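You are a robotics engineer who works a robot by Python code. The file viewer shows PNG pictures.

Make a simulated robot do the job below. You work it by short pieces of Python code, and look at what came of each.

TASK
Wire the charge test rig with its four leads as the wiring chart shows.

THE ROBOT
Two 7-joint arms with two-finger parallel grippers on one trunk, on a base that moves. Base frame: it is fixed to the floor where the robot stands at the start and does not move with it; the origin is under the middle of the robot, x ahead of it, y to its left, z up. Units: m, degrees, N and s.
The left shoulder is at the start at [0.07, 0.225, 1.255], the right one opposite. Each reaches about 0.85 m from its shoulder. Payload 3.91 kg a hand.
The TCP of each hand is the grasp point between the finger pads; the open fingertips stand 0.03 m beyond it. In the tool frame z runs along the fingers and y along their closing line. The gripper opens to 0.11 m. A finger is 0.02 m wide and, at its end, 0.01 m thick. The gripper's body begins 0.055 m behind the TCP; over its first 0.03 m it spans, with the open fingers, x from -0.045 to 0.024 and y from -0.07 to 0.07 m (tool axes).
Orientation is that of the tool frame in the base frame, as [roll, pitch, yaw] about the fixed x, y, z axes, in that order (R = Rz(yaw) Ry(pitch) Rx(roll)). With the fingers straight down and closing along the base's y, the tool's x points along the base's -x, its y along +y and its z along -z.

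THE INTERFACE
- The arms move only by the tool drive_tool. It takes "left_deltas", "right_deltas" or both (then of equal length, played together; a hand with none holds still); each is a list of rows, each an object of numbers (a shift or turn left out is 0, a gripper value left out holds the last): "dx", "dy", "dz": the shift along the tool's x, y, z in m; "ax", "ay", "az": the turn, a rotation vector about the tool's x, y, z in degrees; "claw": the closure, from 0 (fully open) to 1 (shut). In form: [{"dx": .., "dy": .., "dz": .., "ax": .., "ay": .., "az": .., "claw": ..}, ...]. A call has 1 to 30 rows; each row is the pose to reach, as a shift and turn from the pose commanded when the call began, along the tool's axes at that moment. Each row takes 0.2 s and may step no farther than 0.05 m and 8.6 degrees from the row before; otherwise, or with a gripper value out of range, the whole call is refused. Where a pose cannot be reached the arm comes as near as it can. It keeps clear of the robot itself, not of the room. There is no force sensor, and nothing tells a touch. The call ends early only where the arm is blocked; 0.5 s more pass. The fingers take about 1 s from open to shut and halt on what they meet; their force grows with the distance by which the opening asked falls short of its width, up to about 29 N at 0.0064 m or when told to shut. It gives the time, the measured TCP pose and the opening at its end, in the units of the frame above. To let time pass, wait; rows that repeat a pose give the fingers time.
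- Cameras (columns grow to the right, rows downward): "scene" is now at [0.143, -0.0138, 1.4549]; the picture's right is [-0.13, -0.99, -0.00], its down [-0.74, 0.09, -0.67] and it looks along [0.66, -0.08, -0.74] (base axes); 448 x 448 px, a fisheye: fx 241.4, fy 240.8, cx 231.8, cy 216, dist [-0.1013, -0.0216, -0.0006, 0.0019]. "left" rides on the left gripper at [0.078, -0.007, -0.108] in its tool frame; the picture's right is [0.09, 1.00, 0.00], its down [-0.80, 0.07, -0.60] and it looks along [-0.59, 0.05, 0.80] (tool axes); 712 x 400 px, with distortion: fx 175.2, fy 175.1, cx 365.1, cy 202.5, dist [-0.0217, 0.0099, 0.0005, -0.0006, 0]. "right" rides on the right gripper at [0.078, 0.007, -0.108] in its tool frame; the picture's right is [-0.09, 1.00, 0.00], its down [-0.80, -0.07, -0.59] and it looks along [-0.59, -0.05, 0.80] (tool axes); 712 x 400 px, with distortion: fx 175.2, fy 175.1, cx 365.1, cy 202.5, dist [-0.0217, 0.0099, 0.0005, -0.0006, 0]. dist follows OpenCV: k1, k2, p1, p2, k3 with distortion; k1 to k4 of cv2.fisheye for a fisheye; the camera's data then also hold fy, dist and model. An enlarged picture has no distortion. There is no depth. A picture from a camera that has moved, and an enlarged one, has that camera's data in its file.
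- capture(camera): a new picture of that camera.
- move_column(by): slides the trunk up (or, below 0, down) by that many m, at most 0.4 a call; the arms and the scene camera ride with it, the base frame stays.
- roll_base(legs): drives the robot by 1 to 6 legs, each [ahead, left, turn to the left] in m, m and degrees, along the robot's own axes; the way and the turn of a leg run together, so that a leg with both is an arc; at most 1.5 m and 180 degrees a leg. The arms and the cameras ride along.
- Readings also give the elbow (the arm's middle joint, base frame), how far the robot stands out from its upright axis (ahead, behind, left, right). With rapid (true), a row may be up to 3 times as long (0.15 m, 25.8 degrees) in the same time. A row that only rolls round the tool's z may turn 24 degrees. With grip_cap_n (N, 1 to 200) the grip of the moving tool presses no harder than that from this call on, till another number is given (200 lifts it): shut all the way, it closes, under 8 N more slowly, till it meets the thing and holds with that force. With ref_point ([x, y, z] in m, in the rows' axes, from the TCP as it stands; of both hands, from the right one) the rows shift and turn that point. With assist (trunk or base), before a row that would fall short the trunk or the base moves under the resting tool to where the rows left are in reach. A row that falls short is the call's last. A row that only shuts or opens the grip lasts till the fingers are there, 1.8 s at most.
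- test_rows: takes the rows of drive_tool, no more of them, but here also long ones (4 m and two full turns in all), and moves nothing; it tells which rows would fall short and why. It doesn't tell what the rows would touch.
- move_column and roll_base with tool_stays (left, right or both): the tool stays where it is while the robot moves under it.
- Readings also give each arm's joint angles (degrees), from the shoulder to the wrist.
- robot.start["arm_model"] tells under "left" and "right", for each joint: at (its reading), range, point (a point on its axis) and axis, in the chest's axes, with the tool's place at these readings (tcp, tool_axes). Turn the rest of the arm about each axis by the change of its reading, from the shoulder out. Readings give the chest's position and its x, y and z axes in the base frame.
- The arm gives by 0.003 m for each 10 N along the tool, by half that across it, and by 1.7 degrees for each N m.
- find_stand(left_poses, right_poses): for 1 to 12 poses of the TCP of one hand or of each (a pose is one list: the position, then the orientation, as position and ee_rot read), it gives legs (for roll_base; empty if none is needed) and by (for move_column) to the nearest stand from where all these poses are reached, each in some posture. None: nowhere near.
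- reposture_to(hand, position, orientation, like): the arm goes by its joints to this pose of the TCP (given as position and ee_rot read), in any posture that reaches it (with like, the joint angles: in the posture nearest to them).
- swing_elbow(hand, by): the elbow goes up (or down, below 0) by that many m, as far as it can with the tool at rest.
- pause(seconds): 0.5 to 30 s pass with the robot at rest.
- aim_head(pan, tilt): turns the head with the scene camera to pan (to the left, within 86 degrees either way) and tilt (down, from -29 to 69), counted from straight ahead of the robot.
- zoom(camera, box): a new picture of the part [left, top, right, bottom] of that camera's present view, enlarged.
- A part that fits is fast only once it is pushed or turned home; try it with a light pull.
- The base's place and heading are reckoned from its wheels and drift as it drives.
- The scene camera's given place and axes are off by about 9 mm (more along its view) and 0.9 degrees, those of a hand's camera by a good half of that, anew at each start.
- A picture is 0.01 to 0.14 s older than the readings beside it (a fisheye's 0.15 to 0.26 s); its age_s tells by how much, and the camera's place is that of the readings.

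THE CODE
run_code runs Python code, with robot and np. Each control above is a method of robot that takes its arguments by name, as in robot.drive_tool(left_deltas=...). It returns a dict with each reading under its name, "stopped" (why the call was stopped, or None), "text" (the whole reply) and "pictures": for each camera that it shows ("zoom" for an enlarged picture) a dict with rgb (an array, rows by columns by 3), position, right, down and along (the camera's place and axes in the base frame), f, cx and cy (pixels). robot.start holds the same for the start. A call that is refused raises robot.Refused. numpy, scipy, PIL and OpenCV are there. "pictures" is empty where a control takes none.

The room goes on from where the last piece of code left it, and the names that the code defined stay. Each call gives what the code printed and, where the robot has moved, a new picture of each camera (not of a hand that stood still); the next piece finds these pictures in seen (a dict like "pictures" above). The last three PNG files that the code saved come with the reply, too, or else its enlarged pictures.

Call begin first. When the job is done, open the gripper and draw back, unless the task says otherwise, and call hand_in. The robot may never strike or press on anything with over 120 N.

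Request:
begin()

```text
The code runs in /workdir/runs/start0.
time_s: 0.0
left_position: [0.6159, 0.0177, 1.0991]
left_ee_rot: [180.0, -0.1, -180.0]
left_opening: 0.11
left_joint angles: [111.9, -10.6, -125.4, 37.8, -83.8, 43.8, 134.0]
left_elbow: [0.3437, 0.1547, 1.3544]
right_position: [0.3777, -0.3461, 1.0344]
right_ee_rot: [179.9, -0.1, 180.0]
right_opening: 0.11
right_joint angles: [-21.2, 114.9, 19.3, 124.4, -73.3, 16.6, 135.6]
right_elbow: [0.135, -0.4928, 1.372]
trunk travel left (down, up): [-0.75, 0.19]
robot x, y, heading: [0.0031, 0.0003, 0.2]
stands out: [0.668, 0.265, 0.287, 0.577]
chest position: [0.0053, -0.0022, 1.2537]
chest axes: [[1.0, 0.0, -0.0042], [0.0, 1.0, 0.0019], [0.0042, -0.0019, 1.0]]
head pan, tilt: [-7.2, 47.8]
at 0 s; pictures: scene, right, left
```

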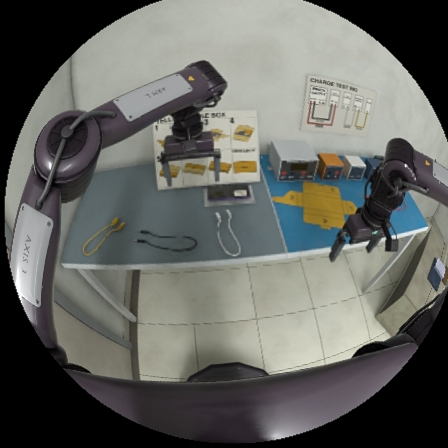

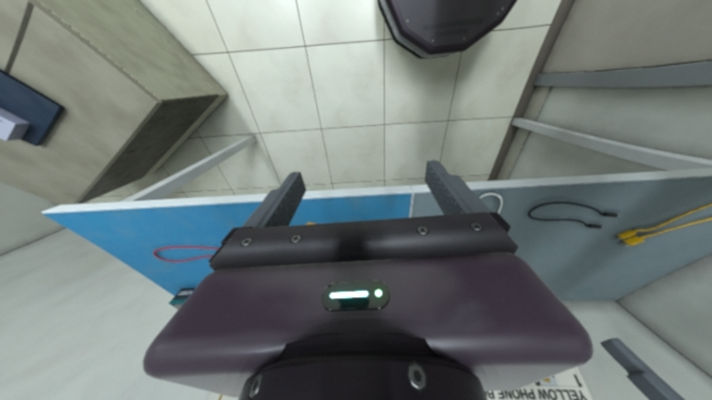

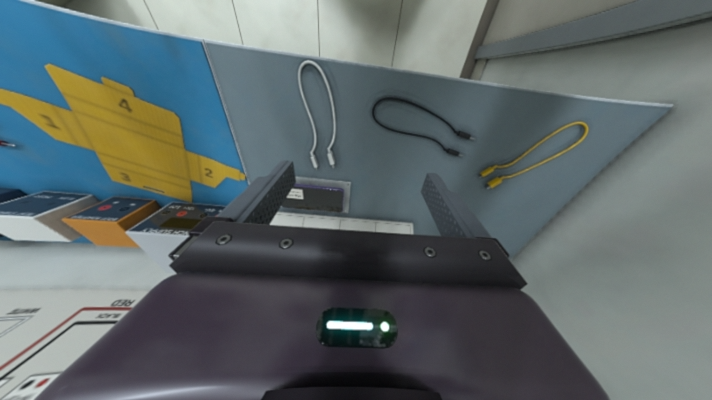

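```python
import numpy as np, cv2
from PIL import Image
print(robot.start.keys())
print(robot.start['text'])
print(robot.start['arm_model'])
for k,v in robot.start['pictures'].items():
    print(k,{a:b for a,b in v.items() if a!='rgb'})
r=robot.zoom(camera='scene',box=[295,65,385,145]); Image.fromarray(r['pictures']['zoom']['rgb']).save('a.png'); print(r['text'])
r=robot.zoom(camera='scene',box=[260,125,390,200]); Image.fromarray(r['pictures']['zoom']['rgb']).save('b.png')
print({a:b for a,b in r['pictures']['zoom'].items() if a!='rgb'})
```

```text
dict_keys(['stopped', 'text', 'time_s', 'left_position', 'left_ee_rot', 'left_opening', 'left_joint angles', 'left_elbow', 'right_position', 'right_ee_rot', 'right_opening', 'right_joint angles', 'right_elbow', 'trunk travel left (down, up)', 'robot x, y, heading', 'stands out', 'chest position', 'chest axes', 'head pan, tilt', 'pictures', 'arm_model'])
time_s: 0.0
left_position: [0.6159, 0.0177, 1.0991]
left_ee_rot: [180.0, -0.1, -180.0]
left_opening: 0.11
left_joint angles: [111.9, -10.6, -125.4, 37.8, -83.8, 43.8, 134.0]
left_elbow: [0.3437, 0.1547, 1.3544]
right_position: [0.3777, -0.3461, 1.0344]
right_ee_rot: [179.9, -0.1, 180.0]
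right_opening: 0.11
right_joint angles: [-21.2, 114.9, 19.3, 124.4, -73.3, 16.6, 135.6]
right_elbow: [0.135, -0.4928, 1.372]
trunk travel left (down, up): [-0.75, 0.19]
robot x, y, heading: [0.0031, 0.0003, 0.2]
stands out: [0.668, 0.265, 0.287, 0.577]
chest position: [0.0053, -0.0022, 1.2537]
chest axes: [[1.0, 0.0, -0.0042], [0.0, 1.0, 0.0019], [0.0042, -0.0019, 1.0]]
head pan, tilt: [-7.2, 47.8]
{'left': {'at': [111.87, -10.61, -125.4, 37.84, -83.78, 43.81, 133.98], 'range': [[-66.0, 170.0], [-23.0, 147.0], [-147.0, 147.0], [2.0, 144.0], [-84.0, 84.0], [-115.0, 115.0], [-172.0, 172.0]], 'point': [[0.0647, 0.1574, 0.0002], [0.0647, 0.2274, 0.0], [0.1467, 0.2109, 0.0334], [0.3395, 0.1564, 0.0993], [0.5682, -0.0148, 0.0931], [0.6047, 0.0224, 0.0392], [0.6051, 0.0222, -0.0158]], 'axis': [[0.0, -1.0, 0.0019], [-0.3765, 0.0018, 0.9264], [-0.9106, 0.1834, -0.3704], [0.4057, 0.5679, -0.7161], [-0.4963, -0.5211, -0.6944], [-0.7191, 0.6949, -0.0076], [-0.0075, 0.0032, 1.0]], 'slides': [False, False, False, False, False, False, False], 'tcp': [0.6061, 0.0218, -0.1508], 'tool_axes': [[-1.0, 0.0007, -0.0075], [0.0008, 1.0, -0.0032], [0.0075, -0.0032, -1.0]]}, 'right': {'at': [-21.19, 114.88, 19.26, 124.41, -73.32, 16.6, 135.62], 'range': [[-66.0, 170.0], [-23.0, 147.0], [-147.0, 147.0], [2.0, 144.0], [-84.0, 84.0], [-115.0, 115.0], [-172.0, 172.0]], 'point': [[0.0647, -0.1526, 0.0008], [0.0647, -0.2226, 0.0009], [0.0783, -0.3041, 0.0364], [0.1296, -0.4917, 0.1181], [0.3515, -0.3265, 0.0467], [0.3674, -0.3417, -0.025], [0.3678, -0.3418, -0.08]], 'axis': [[0.0, -1.0, 0.0019], [-0.9339, 0.0007, 0.3576], [0.1504, -0.9064, 0.3947], [-0.0019, 0.399, 0.917], [0.6828, -0.6695, 0.2927], [0.6994, 0.7148, 0.0034], [0.0076, -0.0027, -1.0]], 'slides': [False, False, False, False, False, False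, False], 'tcp': [0.3688, -0.3422, -0.215], 'tool_axes': [[-1.0, -0.0001, -0.0076], [-0.0001, 1.0, -0.0027], [0.0076, -0.0027, -1.0]]}}
scene {'position': array([ 0.143 , -0.0138,  1.4549]), 'right': array([-0.1254, -0.9921, -0.0014]), 'down': array([-0.738 ,  0.0942, -0.6682]), 'along': array([ 0.6631, -0.0828, -0.744 ]), 'f': 241.4, 'cx': 231.8, 'cy': 216.0, 'fy': 240.8, 'dist': array([-0.1013, -0.0216, -0.0006,  0.0019]), 'model': 'fisheye', 'age_s': 0.153}
right {'position': array([ 0.299 , -0.3398,  1.1437]), 'right': array([8.790e-02, 9.961e-01, 5.000e-04]), 'down': array([ 0.8021, -0.071 ,  0.5929]), 'along': array([ 0.5907, -0.0517, -0.8052]), 'f': 175.2, 'cx': 365.1, 'cy': 202.5, 'fy': 175.1, 'dist': array([-0.0217,  0.0099,  0.0005, -0.0006,  0.    ]), 'model': 'radial', 'age_s': 0.091}
left {'position': array([0.5383, 0.012 , 1.2074]), 'right': array([-0.0863,  0.9963,  0.0013]), 'down': array([0.8014, 0.0686, 0.5943]), 'along': array([ 0.592 ,  0.0523, -0.8043]), 'f': 175.2, 'cx': 365.1, 'cy': 202.5, 'fy': 175.1, 'dist': array([-0.0217,  0.0099,  0.0005, -0.0006,  0.    ]), 'model': 'radial', 'age_s': 0.095}
2.10 times; it has an f, cx and cy of its own
{'position': array([ 0.143 , -0.0138,  1.4549]), 'right': array([-0.1254, -0.9921, -0.0014]), 'down': array([-0.738 ,  0.0942, -0.6682]), 'along': array([ 0.6631, -0.0828, -0.744 ]), 'f': 552.8, 'cx': -65.4, 'cy': 390.3, 'age_s': 0.153}
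at 0 s; pictures: a.png, b.png
```

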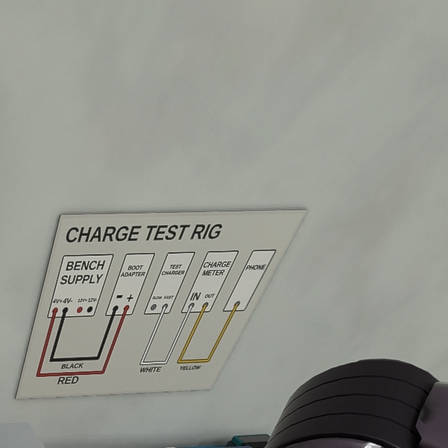

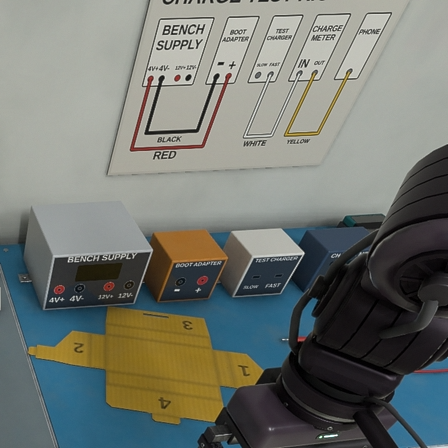

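```python
def sv(r,name,key='zoom'):
    Image.fromarray(r['pictures'][key]['rgb']).save(name)
r=robot.aim_head(pan=-32,tilt=22); print(r['text'])
r=robot.capture(camera='scene'); sv(r,'a.png','scene')
```

```text
time_s: 1.3
left_position: [0.6147, 0.0172, 1.1]
left_ee_rot: [179.9, -0.1, 179.9]
left_opening: 0.11
left_joint angles: [111.8, -11.2, -126.0, 37.0, -84.0, 44.5, 133.5]
left_elbow: [0.342, 0.1504, 1.353]
right_position: [0.378, -0.3463, 1.0344]
right_ee_rot: [179.9, -0.2, 180.0]
right_opening: 0.11
right_joint angles: [-21.2, 114.9, 19.3, 124.3, -73.3, 16.7, 135.5]
right_elbow: [0.1353, -0.4933, 1.3688]
trunk travel left (down, up): [-0.75, 0.19]
robot x, y, heading: [0.0031, 0.0003, 0.2]
stands out: [0.668, 0.265, 0.287, 0.577]
chest position: [0.0053, -0.0022, 1.2537]
chest axes: [[1.0, 0.0, -0.0042], [0.0, 1.0, 0.0019], [0.0042, -0.0019, 1.0]]
head pan, tilt: [-31.9, 22.0]
at 1 s; pictures: scene, a.png
```

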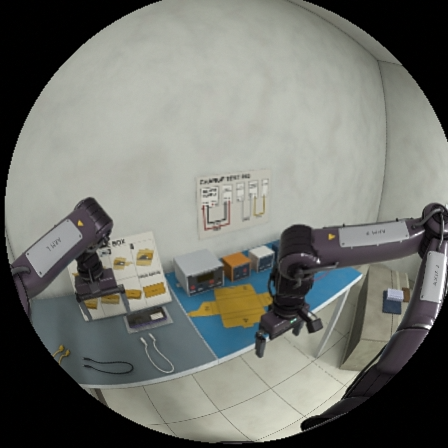

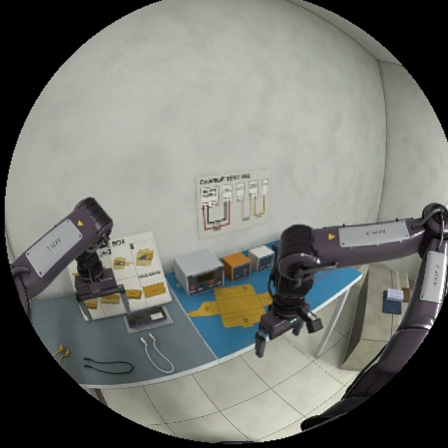

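```python
from scipy.spatial.transform import Rotation as Rot
import time
S={'last':robot.start}
def upd(r):
    if 'left_position' in r: S['last']=r
    return r
def Rm(rpy): return Rot.from_euler('xyz',rpy,degrees=True).as_matrix()
def rpy(R): return Rot.from_matrix(R).as_euler('xyz',degrees=True)
def pose(h,r=None):
    r=r or S['last']; return np.array(r[h+'_position']),Rm(r[h+'_ee_rot'])
def st(r=None):
    r=r or S['last']
    for h in ('left','right'):
        print(h,r[h+'_position'],r[h+'_ee_rot'],r[h+'_opening'],r[h+'_joint angles'])
    print('base',r['robot x, y, heading'],'chest',r['chest position'],'t',r['time_s'],'stopped',r['stopped'])
def proj(c,P):
    P=np.atleast_2d(P)-c['position']
    X=P@c['right'];Y=P@c['down'];Z=P@c['along']
    fx=c['f'];fy=c.get('fy',fx)
    m=c.get('model')
    if m=='fisheye':
        rr=np.hypot(X,Y);th=np.arctan2(rr,Z);k=c['dist']
        td=th*(1+k[0]*th**2+k[1]*th**4+k[2]*th**6+k[3]*th**8)
        x=td*X/np.maximum(rr,1e-9);y=td*Y/np.maximum(rr,1e-9)
    else:
        x=X/Z;y=Y/Z
        if m=='radial':
            k=c['dist'];r2=x*x+y*y;f=1+k[0]*r2+k[1]*r2**2+k[4]*r2**3
            x,y=x*f+2*k[2]*x*y+k[3]*(r2+2*x*x),y*f+k[2]*(r2+2*y*y)+2*k[3]*x*y
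    return np.stack([c['cx']+fx*x,c['cy']+fy*y],1)
def ray(c,u,v):
    fx=c['f'];fy=c.get('fy',fx);m=c.get('model')
    x=(u-c['cx'])/fx;y=(v-c['cy'])/fy
    if m=='fisheye':
        td=np.hypot(x,y);k=c['dist'];th=td
        for i in range(30): th=td/(1+k[0]*th**2+k[1]*th**4+k[2]*th**6+k[3]*th**8)
        d=np.array([np.sin(th)*x/td,np.sin(th)*y/td,np.cos(th)])
    else:
        if m=='radial':
            K=np.array([[fx,0,c['cx']],[0,fy,c['cy']],[0,0,1]])
            x,y=cv2.undistortPoints(np.array([[[u,v]]],float),K,np.array(c['dist']))[0,0]
        d=np.array([x,y,1.])
    d=d[0]*c['right']+d[1]*c['down']+d[2]*c['along']
    return np.array(c['position']),d/np.linalg.norm(d)
def onz(c,u,v,z):
    o,d=ray(c,u,v);return o+d*(z-o[2])/d[2]
def tri(obs):
    A=np.zeros((3,3));b=np.zeros(3);rs=[ray(*o) for o in obs]
    for o,d in rs:
        M=np.eye(3)-np.outer(d,d);A+=M;b+=M@o
    p=np.linalg.solve(A,b)
    return p,[round(float(np.linalg.norm(np.cross(p-o,d))),4) for o,d in rs]
def zm(cam,box,name=None):
    r=robot.zoom(camera=cam,box=[int(b) for b in box]);c=r['pictures']['zoom']
    if name: Image.fromarray(c['rgb']).save(name)
    return c
def cap(cam,name=None):
    c=robot.capture(camera=cam)['pictures'][cam]
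    if name: Image.fromarray(c['rgb']).save(name)
    return c
c=zm('scene',[192,162,276,246],'a.png')
c=zm('scene',[195,178,240,223],'b.png')
c=zm('scene',[230,178,275,223],'c.png')
```

```text
at 1 s; pictures: a.png, b.png, c.png
```

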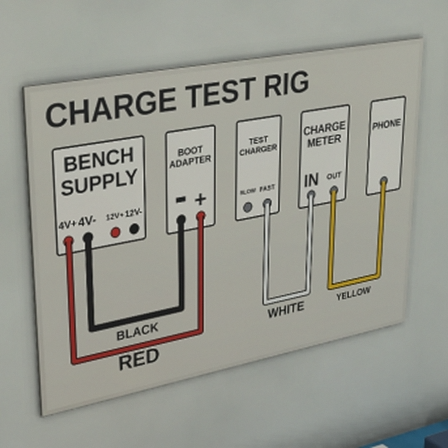

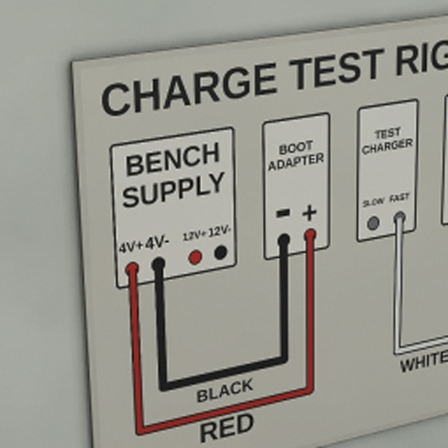

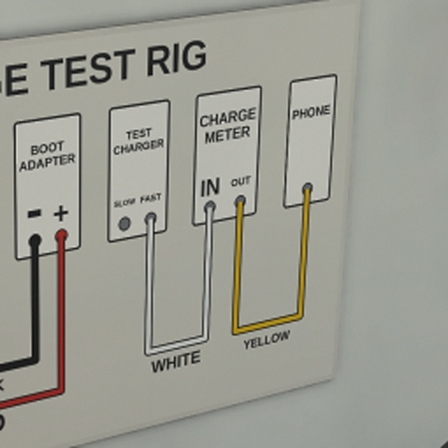

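```python
P0=robot.start['pictures']
print('white apex',tri([(P0['scene'],236,255),(P0['left'],308,62)]))
print('yellow apex',tri([(P0['scene'],84,253),(P0['left'],586,124)]))
print('table seam front',tri([(P0['scene'],287,251),(P0['left'],203,41),(P0['right'],412,193)]))
print('table left corner',tri([(P0['scene'],62,264),(P0['left'],672,104)]))
def rows_to(h,poses,claw=None,step=0.03,astep=6,start=None):
    p0,R0=start if start is not None else CMD.get(h) or pose(h)
    rows=[];pp,Rp=p0,R0
    for (p,R) in poses:
        p=np.array(p,float)
        rv=Rot.from_matrix(Rp.T@R).as_rotvec()
        n=max(1,int(np.ceil(max(np.linalg.norm(p-pp)/step,np.degrees(np.linalg.norm(rv))/astep)-1e-6)))
        for i in range(1,n+1):
            pi=pp+(p-pp)*i/n;Ri=Rp@Rot.from_rotvec(rv*i/n).as_matrix()
            rows.append((pi,Ri))
        pp,Rp=p,R
    return rows
def torows(p0,R0,L,claw=None):
    out=[]
    for pi,Ri in L:
        d=R0.T@(pi-p0);a=np.degrees(Rot.from_matrix(R0.T@Ri).as_rotvec())
        row=dict(dx=float(d[0]),dy=float(d[1]),dz=float(d[2]),ax=float(a[0]),ay=float(a[1]),az=float(a[2]))
        if claw is not None: row['claw']=float(claw)
        out.append(row)
    return out
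CMD={}
def go(h,poses,claw=None,step=0.03,astep=6,verbose=True,**kw):
    if isinstance(poses,tuple): poses=[poses]
    p0,R0=CMD.get(h) or pose(h)
    L=rows_to(h,poses,step=step,astep=astep,start=(p0,R0))
    while L:
        ch,L=L[:30],L[30:]
        r=upd(robot.drive_tool(**{h+'_deltas':torows(p0,R0,ch,claw)},**kw))
        p0,R0=ch[-1]
        pm,Rmm=pose(h)
        e=pm-p0;ea=np.degrees(Rot.from_matrix(Rmm@R0.T).as_rotvec())
        if r['stopped']:
            print('STOPPED',r['stopped']);CMD.pop(h,None);print(r['text']);return r
        CMD[h]=(p0,R0)
    if verbose: print(h,'at',pm,r[h+'_ee_rot'],'err mm',np.round(e*1000,1),'deg',np.round(ea,1),'open',r[h+'_opening'],'q',r[h+'_joint angles'],'t',r['time_s'])
    return r
def test(h,poses):
    if isinstance(poses,tuple): poses=[poses]
    p0,R0=CMD.get(h) or pose(h)
    r=robot.test_rows(**{h+'_deltas':torows(p0,R0,[(np.array(p,float),R) for p,R in poses])})
    print(r['text']);return r
upd(r)
S['last']=upd(robot.pause(seconds=0.5))
Rdown=Rm([180,0,180])
r=go('right',([0.25,-0.45,1.05],Rdown))
print(r['text'])
```

```text
white apex (array([ 0.52907718, -0.07749451,  0.84662906]), [0.0033, 0.0033])
yellow apex (array([0.58280735, 0.47501188, 0.82873602]), [0.0052, 0.0052])
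table seam front (array([ 0.52289782, -0.24850839,  0.82467808]), [0.0129, 0.0062, 0.0086])
table left corner (array([0.5409234 , 0.60165392, 0.8204782 ]), [0.0014, 0.0014])
right at [ 0.2512 -0.4504  1.0489] [179.8, -0.2, 180.0] err mm [ 1.2 -0.4 -1.1] deg [ 0.2  0.2 -0. ] open 0.11 q [35.3, 131.5, -45.2, 134.4, -64.5, 21.5, 111.7] t 3.6
time_s: 3.6
left_position: [0.6153, 0.0173, 1.0983]
left_ee_rot: [179.9, -0.2, 179.9]
left_opening: 0.11
left_joint angles: [111.6, -11.2, -126.1, 36.9, -83.9, 44.5, 133.4]
left_elbow: [0.3459, 0.1496, 1.355]
right_position: [0.2512, -0.4504, 1.0489]
right_ee_rot: [179.8, -0.2, 180.0]
right_opening: 0.11
right_joint angles: [35.3, 131.5, -45.2, 134.4, -64.5, 21.5, 111.7]
right_elbow: [-0.0277, -0.4564, 1.4163]
right joints allow a turn about the tool's z of: [60.0, -290.0]
trunk travel left (down, up): [-0.75, 0.19]
robot x, y, heading: [0.0031, 0.0003, 0.2]
stands out: [0.668, 0.265, 0.287, 0.537]
chest position: [0.0038, -0.0026, 1.2546]
chest axes: [[1.0, 0.0, -0.0037], [0.0, 1.0, 0.0022], [0.0037, -0.0022, 1.0]]
head pan, tilt: [-31.9, 22.0]
at 4 s; pictures: scene, right
```

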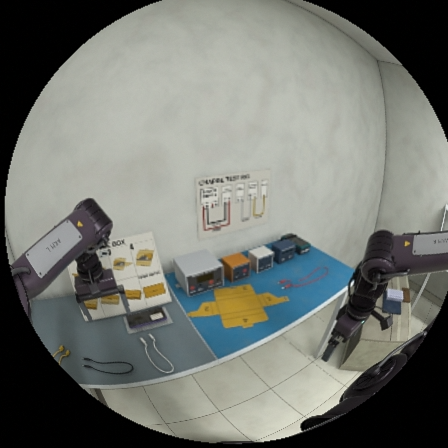

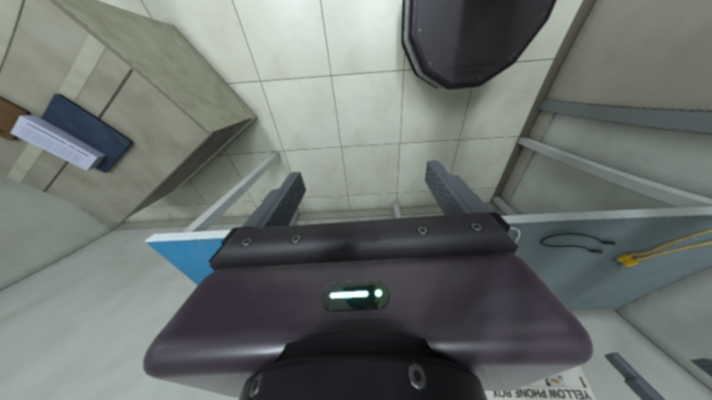

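```python
c1=zm('scene',[172,240,252,320],'a.png')
c2=zm('scene',[243,215,333,305],'b.png')
c3=zm('scene',[268,225,318,275],'c.png')
```

```text
at 4 s; pictures: a.png, b.png, c.png
```

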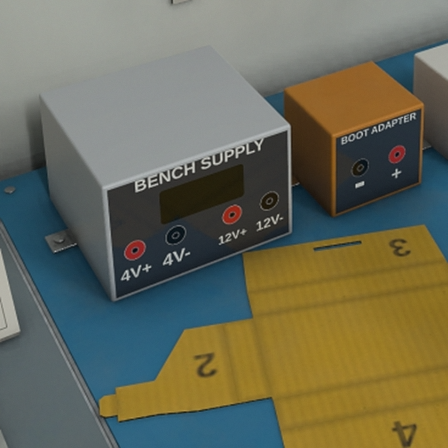

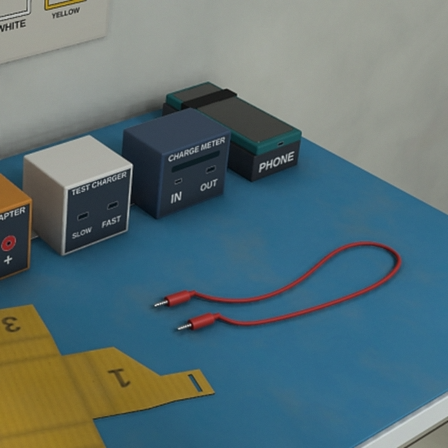

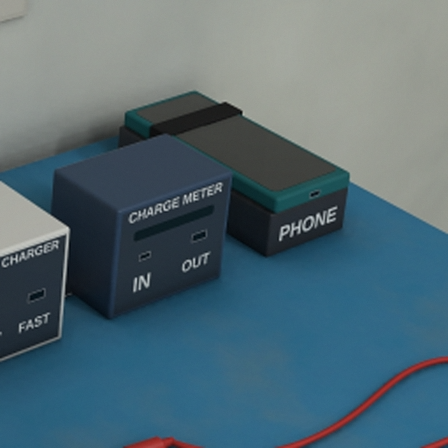

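```python
c1=zm('left',[290,125,360,185],'a.png')
c2=zm('left',[420,115,490,175],'b.png')
c3=zm('left',[465,145,535,205],'c.png')
print(c1['rgb'].shape)
```

```text
(398, 712, 3)
at 4 s; pictures: a.png, b.png, c.png
```

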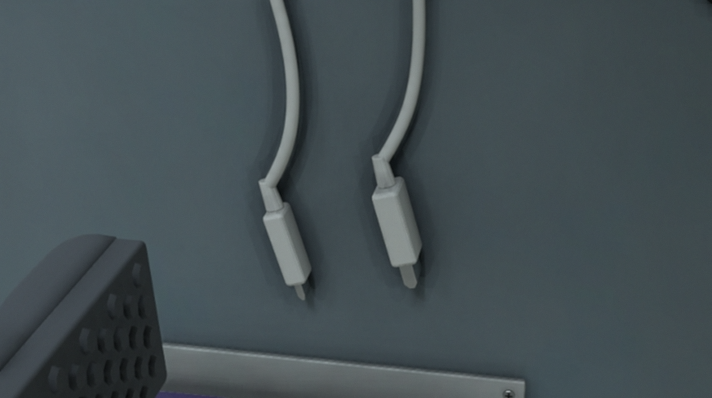

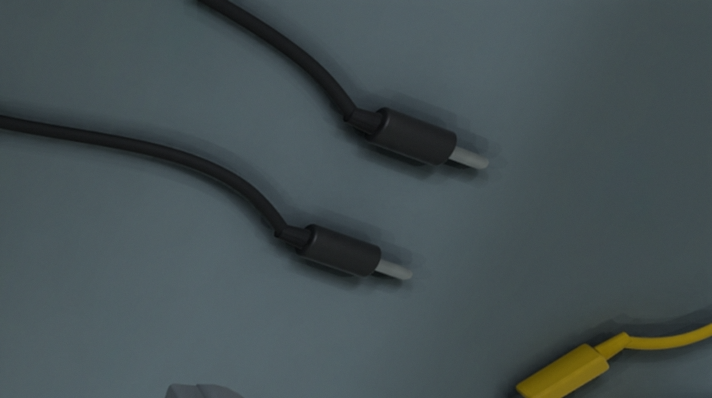

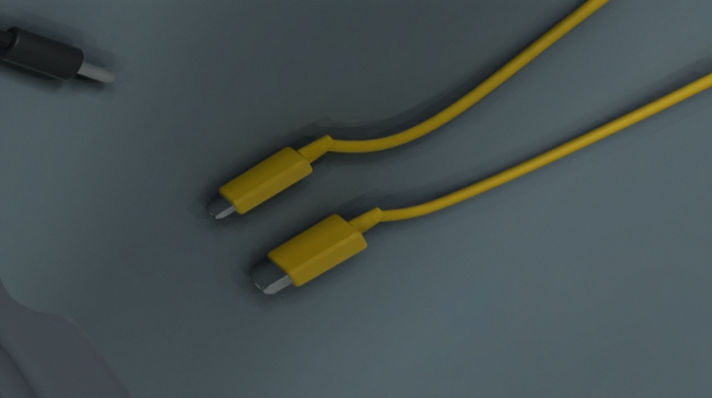

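```python
c=cap('scene')
zt=0.83
for n,(u,v) in dict(tr_front=(363,271),seam_front=(218,360),supply_bl=(192,293),supply_br=(223,282),boot_bl=(232,278),chg_bl=(257,271),meter_bl=(280,262),phone_bl=(298,253),red1=(281,283),red2=(284,289),redapex=(328,270),tr_back=(297,233)).items():
    print(n,onz(c,u,v,zt).round(3))
cr=cap('right')
for n,(u,v) in dict(cab_corner_floor=(257,119),base_front=(470,86),base_side=(404,40),leg=(277,157)).items():
    print(n,onz(cr,u,v,0.0).round(3))
print('cab top corner',tri([(cr,211,133),(P0['right'],159,101)]))
print('base top',tri([(cr,470,86),(P0['right'],463,49)]))
print('table right corner',tri([(cr,146,240),(P0['right'],42,212),(c,363,271)]))
r=upd(robot.aim_head(pan=-60,tilt=55))
```

```text
tr_front [ 0.519 -1.105  0.83 ]
seam_front [ 0.522 -0.242  0.83 ]
supply_bl [ 0.888 -0.323  0.83 ]
supply_br [ 0.891 -0.477  0.83 ]
boot_bl [ 0.896 -0.528  0.83 ]
chg_bl [ 0.879 -0.658  0.83 ]
meter_bl [ 0.876 -0.805  0.83 ]
phone_bl [ 0.884 -0.949  0.83 ]
red1 [ 0.739 -0.69   0.83 ]
red2 [ 0.698 -0.672  0.83 ]
redapex [ 0.666 -0.955  0.83 ]
tr_back [ 1.067 -1.128  0.83 ]
cab_corner_floor [ 0.331 -1.115  0.   ]
base_front [0.273 0.137 0.   ]
base_side [ 0.052 -0.237  0.   ]
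leg [ 0.578 -1.086  0.   ]
cab top corner (array([ 0.30869215, -1.08717513,  0.41635788]), [0.0026, 0.0026])
base top (array([0.25251166, 0.06501609, 0.1735551 ]), [0.015, 0.015])
table right corner (array([ 0.51770501, -1.13957656,  0.8034845 ]), [0.0065, 0.0109, 0.0145])
at 5 s; pictures: scene
```

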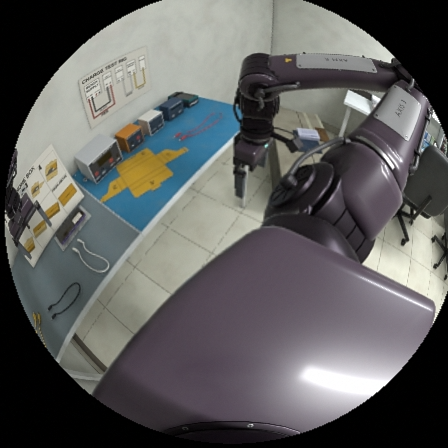

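```python
from scipy.optimize import least_squares
AM=robot.start['arm_model']
def fk(h,q,full=False):
    m=AM[h];R=np.eye(3);t=np.zeros(3);pts=[]
    for i in range(7):
        a=np.array(m['axis'][i]);a=a/np.linalg.norm(a);p=np.array(m['point'][i])
        pts.append(R@p+t)
        Ri=Rot.from_rotvec(a*np.radians(q[i]-m['at'][i])).as_matrix()
        t=R@(p-Ri@p)+t;R=R@Ri
    T=np.array(m['tool_axes']).T
    if full: return R@np.array(m['tcp'])+t,R@T,pts
    return R@np.array(m['tcp'])+t,R@T
def chest(r=None):
    r=r or S['last'];return np.array(r['chest position']),np.array(r['chest axes']).T
for h in ('left','right'):
    cp,cR=chest();p,R=fk(h,S['last'][h+'_joint angles']);print(cp+cR@p,rpy(cR@R),pose(h)[0])
def ik(h,p,R,cp,cR=np.eye(3),q0=None,n=12,seed=0):
    rg=np.array(AM[h]['range']);pl=cR.T@(np.array(p)-cp);Rl=cR.T@R;mid=rg.mean(1);hw=(rg[:,1]-rg[:,0])/2
    def f(q):
        a,B=fk(h,q);return np.r_[(a-pl)*100,Rot.from_matrix(B@Rl.T).as_rotvec()*20,0.05*((q-mid)/hw)**3]
    rs=np.random.RandomState(seed);out=[]
    for i in range(n):
        x0=np.clip(q0,rg[:,0]+.1,rg[:,1]-.1) if (q0 is not None and i==0) else mid+hw*rs.uniform(-.8,.8,7)
        s=least_squares(f,x0,bounds=(rg[:,0],rg[:,1]),max_nfev=60)
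        e=np.linalg.norm(s.fun[:6]);mg=np.min(hw-np.abs(s.x-mid))
        out.append((round(e,2),round(mg,1),s.x.round(0)))
    out.sort(key=lambda o:(o[0]>0.1,-o[1] if o[0]<=0.1 else o[0]))
    return out
r=upd(robot.aim_head(pan=5,tilt=48))
r=go('left',([0.64,-0.03,0.96],Rdown))
```

```text
[0.60991322 0.01954653 1.10165465] [-179.96771099    0.1890752   179.92184475] [0.6143 0.0168 1.0993]
[ 0.24450588 -0.44735317  1.05097136] [-179.84244916    0.56471128 -179.9440695 ] [ 0.2502 -0.4494  1.0484]
left at [ 0.6312 -0.0187  0.9884] [-179.9, 0.1, 179.9] err mm [-8.8 11.3 28.4] deg [-0.1 -0.1 -0.1] open 0.11 q [101.7, -18.9, -143.8, 33.9, -59.3, 52.6, 152.6] t 9.2
at 9 s; pictures: scene, left
```

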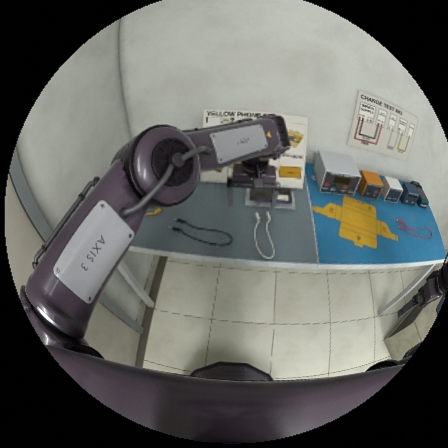

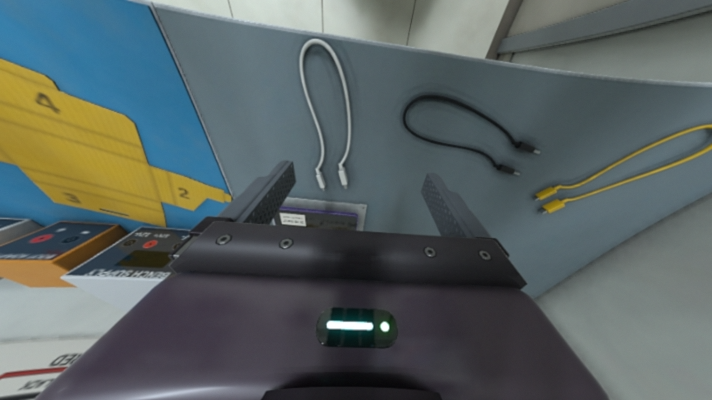

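```python
print(r['text']); CMD.pop('left',None)
c1=zm('left',[300,145,370,205],'a.png')
def Rt(tilt,yaw=0,flip=False,roll=0):
    # tilt: fingers lean forward (toward heading yaw) from straight down; flip: camera on the far side
    R=Rm([180,0,0 if flip else 180])
    return Rm([0,0,yaw])@Rm([roll,0,0])@Rm([0,-tilt,0])@R
print(Rt(30).round(2))
t0=time.time()
for flip in (False,True):
  for tilt in (0,20,45):
    for (x,y,z) in [(0.5,0.225,-0.3),(0.5,0.0,-0.3),(0.4,0.1,-0.25),(0.6,0.15,-0.3)]:
        o=ik('left',[x,y,z],Rt(tilt,0,flip),np.zeros(3),n=4)
        print(flip,tilt,(x,y,z),o[0])
print(time.time()-t0)
```

```text
time_s: 9.2
left_position: [0.6312, -0.0187, 0.9884]
left_ee_rot: [-179.9, 0.1, 179.9]
left_opening: 0.11
left_joint angles: [101.7, -18.9, -143.8, 33.9, -59.3, 52.6, 152.6]
left_elbow: [0.3489, 0.1191, 1.2968]
left hand out of reach, approached as far as the arm can: row 5 (row 5: joint 3 at its end (1 is at the shoulder); short by 0.03 m and 0.0 degrees)
right_position: [0.25, -0.4492, 1.0484]
right_ee_rot: [-180.0, 0.3, 180.0]
right_opening: 0.11
right_joint angles: [35.7, 131.8, -45.6, 134.9, -64.2, 21.1, 111.9]
right_elbow: [-0.0271, -0.4583, 1.4193]
left joints allow a turn about the tool's z of: [330.0, -20.0]
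trunk travel left (down, up): [-0.75, 0.19]
robot x, y, heading: [0.0031, 0.0003, 0.2]
stands out: [0.682, 0.265, 0.292, 0.536]
chest position: [0.0034, -0.0026, 1.2551]
chest axes: [[1.0, 0.0, -0.0033], [0.0, 1.0, 0.0022], [0.0033, -0.0022, 1.0]]
head pan, tilt: [5.0, 48.0]
[[-0.87  0.    0.5 ]
 [ 0.    1.    0.  ]
 [-0.5   0.   -0.87]]
False 0 (0.5, 0.225, -0.3) (np.float64(8.92), np.float64(0.0), array([126., -18., 147., 109.,  48.,  11., 172.]))
False 0 (0.5, 0.0, -0.3) (np.float64(0.0), np.float64(0.0), array([ 122.,   -9., -145.,   86.,  -31.,   35., -172.]))
False 0 (0.4, 0.1, -0.25) (np.float64(4.02), np.float64(0.0), array([ -64.,  147.,   66.,  125.,  -68.,    7., -172.]))
False 0 (0.6, 0.15, -0.3) (np.float64(6.85), np.float64(0.0), array([  77.,    2., -147.,    2.,   84.,  115.,  -97.]))
False 20 (0.5, 0.225, -0.3) (np.float64(0.0), np.float64(11.9), array([   8.,    9.,  -10.,  115.,   28., -103.,  -15.]))
False 20 (0.5, 0.0, -0.3) (np.float64(0.0), np.float64(12.0), array([  24.,    2.,  -43.,  101.,   19., -103.,   24.]))
False 20 (0.4, 0.1, -0.25) (np.float64(0.0), np.float64(0.0), array([   9.,   16.,  -34.,  132.,   15., -115.,   24.]))
False 20 (0.6, 0.15, -0.3) (np.float64(0.0), np.float64(18.1), array([ 26.,   1., -17.,  90.,  23., -97.,  -6.]))
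False 45 (0.5, 0.225, -0.3) (np.float64(0.0), np.float64(20.5), array([  2.,  42., -13., 123., -43., -62.,  80.]))
False 45 (0.5, 0.0, -0.3) (np.float64(0.0), np.float64(29.8), array([ 35.,  23., -67., 110.,  11., -85.,  58.]))
False 45 (0.4, 0.1, -0.25) (np.float64(0.0), np.float64(3.7), array([  6.,  33., -35., 140., -33., -91.,  80.]))
False 45 (0.6, 0.15, -0.3) (np.float64(0.0), np.float64(41.2), array([ 22.,  26., -28., 103., -28., -68.,  63.]))
True 0 (0.5, 0.225, -0.3) (np.float64(0.0), np.float64(0.4), array([-63., 147.,  42.,  97., -56.,  19., -30.]))
True 0 (0.5, 0.0, -0.3) (np.float64(2.45), np.float64(0.0), array([  32.,   -4.,  -43.,   85.,   50., -115.,  172.]))
True 0 (0.4, 0.1, -0.25) (np.float64(0.94), np.float64(0.0), array([-66., 147.,  66., 118., -69.,  13.,  -7.]))
True 0 (0.6, 0.15, -0.3) (np.float64(0.0), np.float64(18.4), array([ 104.,   13., -129.,   63.,  -64.,   28.,  -38.]))
True 20 (0.5, 0.225, -0.3) (np.float64(0.0), np.float64(9.2), array([  12.,   16.,  -19.,  113.,   51., -106.,  152.]))
True 20 (0.5, 0.0, -0.3) (np.float64(0.0), np.float64(13.0), array([  97.,   12., -107.,   94.,  -71.,  -14.,   -8.]))
True 20 (0.4, 0.1, -0.25) (np.float64(0.5), np.float64(0.0), array([-66., 147.,  66., 130., -70., -11.,   4.]))
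True 20 (0.6, 0.15, -0.3) (np.float64(0.0), np.float64(16.2), array([ 32.,   3., -26.,  85.,  58., -99., 148.]))
True 45 (0.5, 0.225, -0.3) (np.float64(0.0), np.float64(20.5), array([ 21.,  60., -37., 123., -44., -55., -78.]))
True 45 (0.5, 0.0, -0.3) (np.float64(0.0), np.float64(29.9), array([ 36.,  21., -59., 109., -36., -85., -83.]))
True 45 (0.4, 0.1, -0.25) (np.float64(0.0), np.float64(4.0), array([  4.,  30., -32., 140., -41., -92., -97.]))
True 45 (0.6, 0.15, -0.3) (np.float64(0.0), np.float64(42.1), array([  29.,   32.,  -36.,  102.,  -38.,  -65., -100.]))
12.608164310455322
at 9 s; pictures: a.png
```

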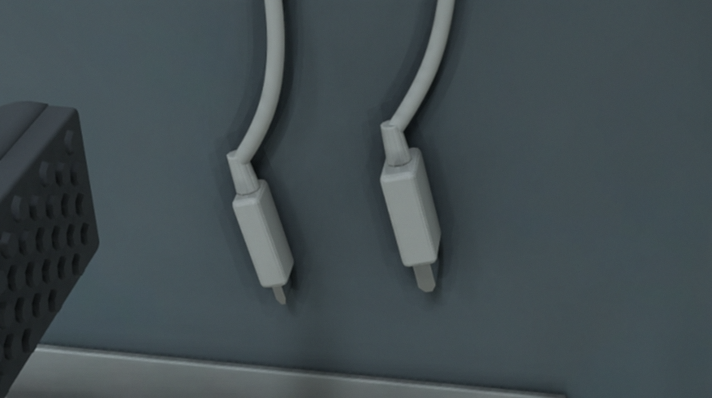

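```python
def go(h,poses,claw=None,step=0.03,astep=6,verbose=True,**kw):
    if isinstance(poses,tuple): poses=[poses]
    p0,R0=CMD.get(h) or pose(h)
    L=rows_to(h,poses,step=step,astep=astep,start=(p0,R0))
    while L:
        ch,L=L[:30],L[30:]
        r=upd(robot.drive_tool(**{h+'_deltas':torows(p0,R0,ch,claw)},**kw))
        p0,R0=ch[-1]
        pm,Rmm=pose(h)
        e=pm-p0;ea=np.degrees(Rot.from_matrix(Rmm@R0.T).as_rotvec())
        odd=[l for l in r['text'].split('\n') if ('reach' in l or 'short' in l or 'block' in l)]
        if r['stopped'] or odd:
            print('STOPPED',r['stopped'],odd,'at',pm,r[h+'_ee_rot'],r[h+'_joint angles']);CMD.pop(h,None);raise RuntimeError('move fell short')
        CMD[h]=(p0,R0)
    if verbose: print(h,'at',pm,r[h+'_ee_rot'],'err mm',np.round(e*1000,1),'deg',np.round(ea,1),'open',r[h+'_opening'],'q',r[h+'_joint angles'],'t',r['time_s'])
    return r
def repost(h,p,R,like=None):
    if like is None:
        cp,cR=chest();o=ik(h,p,R,cp,cR,n=8);print(o[0]);like=o[0][2]
    r=upd(robot.reposture_to(hand=h,position=[float(x) for x in p],orientation=[float(x) for x in rpy(R)],like=[float(x) for x in like]))
    CMD[h]=(np.array(p,float),R)
    print(h,r[h+'_position'],r[h+'_ee_rot'],r[h+'_joint angles'],r['stopped'],'elbow',r[h+'_elbow'])
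    if np.linalg.norm(pose(h)[0]-p)>0.005: CMD.pop(h); print(r['text'])
    return r
go('left',([0.58,0.05,1.12],Rdown))
repost('left',[0.56,0.2,1.12],Rt(50,0,True))
repost('right',[0.50,-0.25,1.12],Rt(50,0,True))
```

```text
left at [0.5799 0.0536 1.1198] [-179.8, 0.2, -180.0] err mm [-0.1  3.6 -0.2] deg [-0.2 -0.2 -0. ] open 0.11 q [122.3, 3.5, -124.2, 65.0, -75.1, 42.2, 147.3] t 10.9
(np.float64(0.0), np.float64(20.1), array([ 26.,  17., -24., 122.,  57., -95., 152.]))
left [0.5595, 0.2008, 1.1196] [-179.9, -49.9, -0.2] [-37.2, 137.2, 37.8, 123.6, -43.9, -23.4, -20.3] None elbow [0.2192, 0.4191, 1.4273]
(np.float64(0.0), np.float64(10.8), array([ 92.,  75., -80., 133., -69., -33., -39.]))
right [0.5003, -0.251, 1.1205] [-179.7, -50.2, -0.2] [98.4, 75.2, -86.0, 134.5, -68.8, -32.4, -37.3] None elbow [0.1644, -0.5114, 1.2714]
at 21 s; pictures: scene, right, left
```

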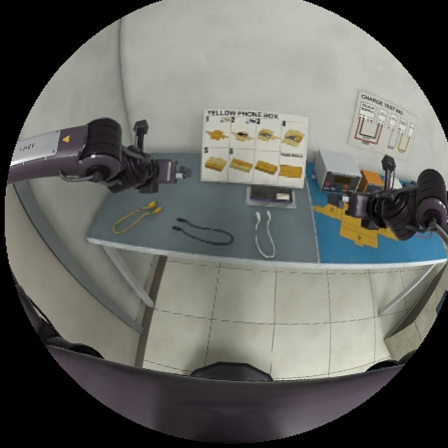

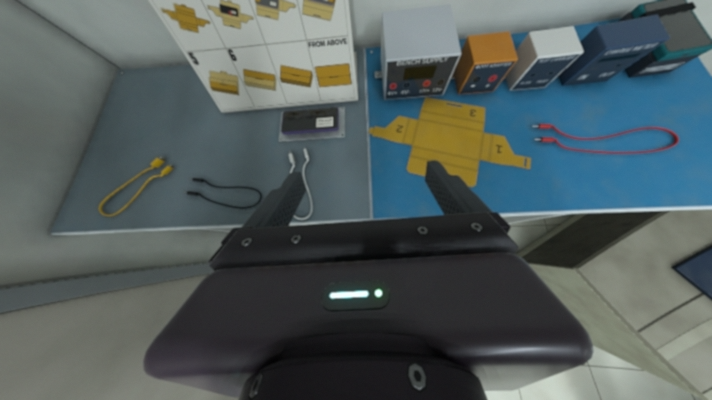

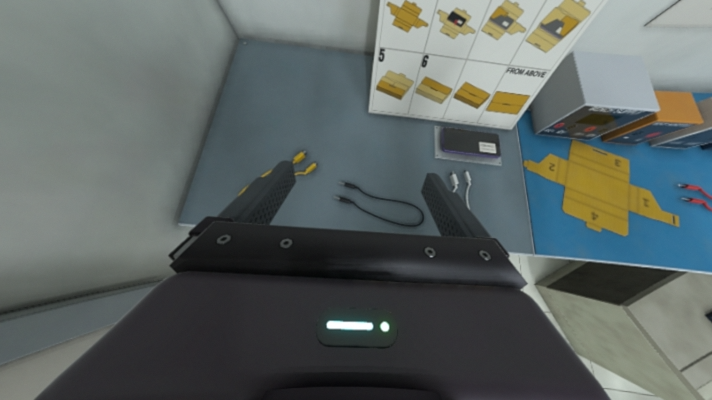

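```python
def roll(legs,**kw):
    r=upd(robot.roll_base(legs=legs,**kw));CMD.clear();st(r);return r
def column(by,**kw):
    r=upd(robot.move_column(by=by,**kw));CMD.clear();st(r);return r
r=roll([[0.12,-0.58,0]])
r=upd(robot.aim_head(pan=0,tilt=38))
print(r['text'])
```

```text
left [0.6848, -0.3971, 1.1206] [-179.8, -49.9, -0.9] 0.11 [-36.9, 136.9, 37.9, 124.0, -44.2, -23.4, -20.2]
right [0.6227, -0.8465, 1.1191] [-179.6, -50.0, -0.7] 0.11 [98.4, 74.9, -86.0, 134.6, -69.1, -32.5, -37.0]
base [0.1233, -0.5894, -0.7] chest [0.1271, -0.5935, 1.2541] t 24.7 stopped None
time_s: 25.8
left_position: [0.6834, -0.3933, 1.1186]
left_ee_rot: [-179.9, -49.9, -0.8]
left_opening: 0.11
left_joint angles: [-37.0, 137.2, 38.0, 123.9, -44.2, -23.3, -20.1]
left_elbow: [0.3467, -0.1724, 1.4289]
right_position: [0.6209, -0.8451, 1.1189]
right_ee_rot: [-179.8, -50.0, -0.7]
right_opening: 0.11
right_joint angles: [98.3, 75.1, -86.0, 134.5, -68.9, -32.5, -37.2]
right_elbow: [0.2812, -1.1009, 1.2687]
trunk travel left (down, up): [-0.749, 0.191]
robot x, y, heading: [0.1236, -0.5903, -0.2]
stands out: [0.59, 0.265, 0.497, 0.577]
chest position: [0.1274, -0.589, 1.254]
chest axes: [[0.9999, -0.0097, -0.0034], [0.0097, 1.0, 0.0004], [0.0034, -0.0005, 1.0]]
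head pan, tilt: [0.1, 38.1]
at 26 s; pictures: scene, right, left
```

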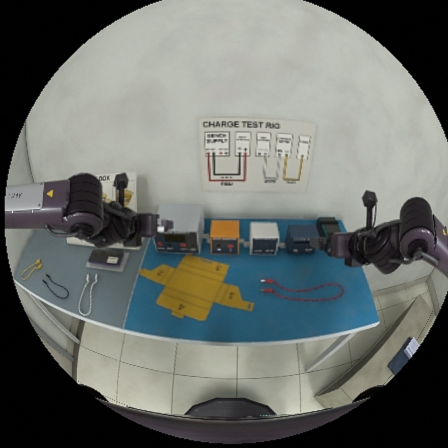

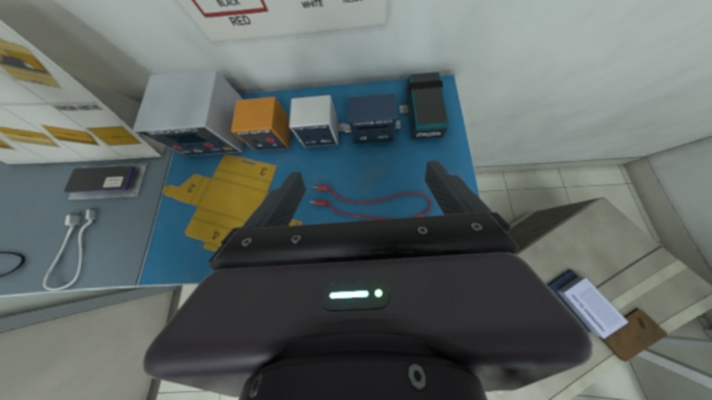

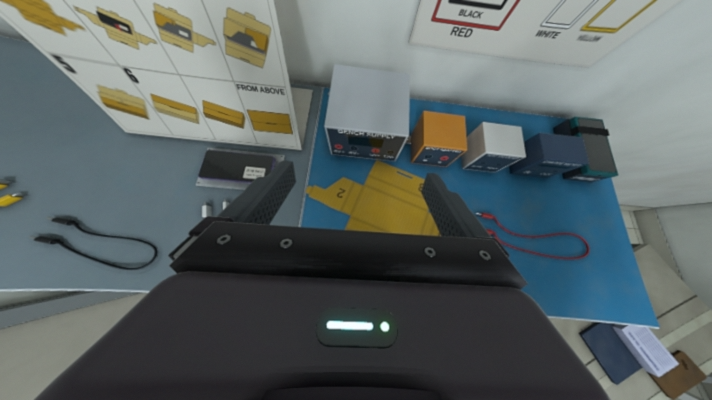

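```python
cA=zm('scene',[205,212,285,262],'a.png')
cB=zm('scene',[275,205,350,262],'b.png')
cC=zm('right',[280,100,460,160],'c.png')
print({k:v for k,v in cA.items() if k!='rgb'},cA['rgb'].shape)
```

```text
{'position': array([ 0.2739, -0.5906,  1.4699]), 'right': array([-8.1e-03, -1.0e+00, -4.0e-04]), 'down': array([-0.6194,  0.0054, -0.7851]), 'along': array([ 0.7851, -0.0061, -0.6194]), 'f': 1308.1, 'cx': 148.3, 'cy': 105.0, 'age_s': 0.171} (448, 448, 3)
at 26 s; pictures: a.png, b.png, c.png
```

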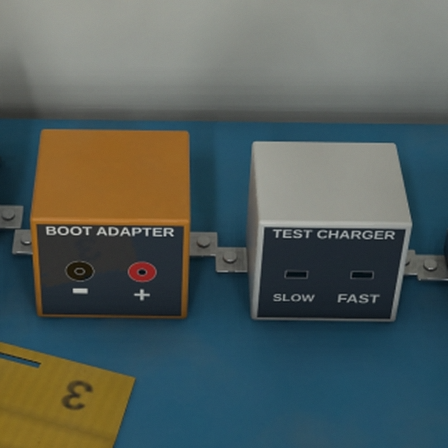

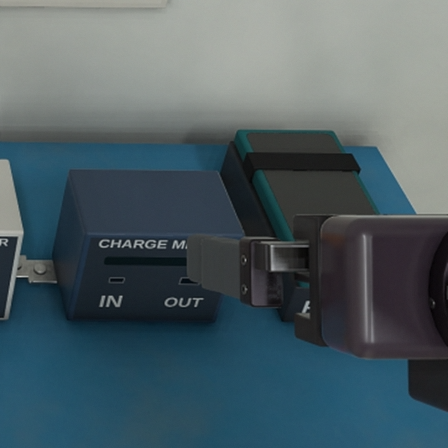

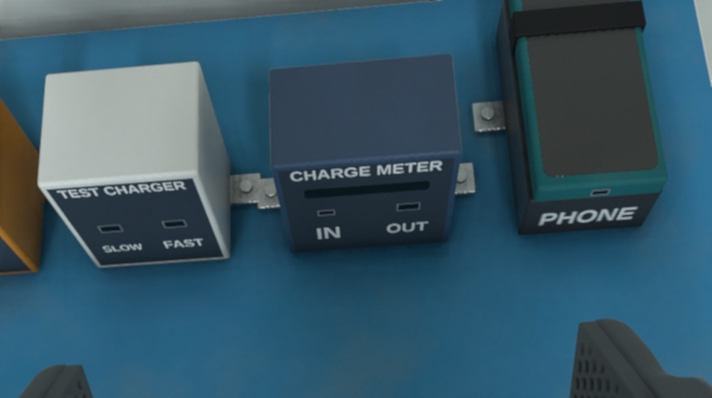

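```python
def camR(c): return np.stack([c['right'],c['down'],c['along']],1)
MNT={}
for h in ('left','right'):
    c=cap(h);p,R=pose(h);MNT[h]=(R.T@(c['position']-p),R.T@camR(c));print(h,MNT[h][0].round(4),MNT[h][1].T.round(4))
    p,R=pose(h,robot.start);c0=P0[h];print(R.T@(c0['position']-p))
BASEC={h:{k:v for k,v in P0[h].items() if k!='rgb'} for h in ('left','right')}
def nomcam(h):
    p,R=pose(h);c=dict(BASEC[h]);Rc=R@MNT[h][1]
    c.update(position=p+R@MNT[h][0],right=Rc[:,0],down=Rc[:,1],along=Rc[:,2]);return c
def look(h,P,mag=4,name=None,c=None):
    if h=='scene':
        c=c or cap('scene');W=H=448
    else:
        c=nomcam(h);W,H=712,400
    if (np.array(P)-c['position'])@c['along']<0.03: return None
    u,v=proj(c,P)[0];w=W/mag/2;hh=H/mag/2
    if not(0<u<W and 0<v<H): return None
    u=np.clip(u,w,W-w);v=np.clip(v,hh,H-hh)
    z=zm(h,[round(u-w),round(v-hh),round(u+w),round(v+hh)],name);z['hand']=h
    return z
print('FAST',tri([(cA,362,275),(cC,174,223)]));print('SLOW',tri([(cA,296,274),(cC,110,229)]));print('IN',tri([(cB,116,280),(cC,326,213)]))
print('chg bottom',tri([(cA,394,322),(cC,229,258)]),'top',tri([(cA,411,226),(cC,196,175)]))
go('left',([0.62,-0.22,1.12],Rt(50,0,True)))
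go('right',([0.72,-0.80,1.0],Rt(60,0,True)))
z=look('right',[0.885,-0.8,0.875],3,'a.png')
```

```text
left [ 0.0783 -0.0074 -0.1079] [[ 0.0885  0.9961 -0.    ]
 [-0.8009  0.0711 -0.5946]
 [-0.5922  0.0527  0.8041]]
[ 0.0777889 -0.0057    -0.1081644]
right [ 0.0789  0.0061 -0.1096] [[-8.710e-02  9.962e-01 -8.000e-04]
 [-8.017e-01 -7.050e-02 -5.936e-01]
 [-5.914e-01 -5.100e-02  8.047e-01]]
[ 0.07889064  0.00649051 -0.10915131]
FAST (array([ 0.87239134, -0.73450854,  0.85514885]), [0.0006, 0.0006])
SLOW (array([ 0.87201069, -0.69143154,  0.85654336]), [0.0008, 0.0008])
IN (array([ 0.8718803 , -0.83533672,  0.85162962]), [0.0015, 0.0015])
chg bottom (array([ 0.87245766, -0.76101708,  0.80923883]), [0.0011, 0.0011]) top (array([ 0.87257335, -0.76109023,  0.89851262]), [0.0006, 0.0006])
left at [ 0.6214 -0.2235  1.1218] [-179.9, -50.0, -0.2] err mm [ 1.4 -3.5  1.8] deg [ 0.1 -0.  -0.1] open 0.11 q [-12.3, 73.0, 32.6, 128.1, -69.6, -25.3, -69.2] t 27.9
right at [ 0.7196 -0.8009  0.9997] [179.7, -60.1, 0.4] err mm [-0.4 -0.9 -0.3] deg [-0.1 -0.1  0.1] open 0.11 q [82.5, 60.8, -104.1, 114.5, -15.1, -50.2, -71.7] t 30.4
at 30 s; pictures: scene, right, left, a.png
```

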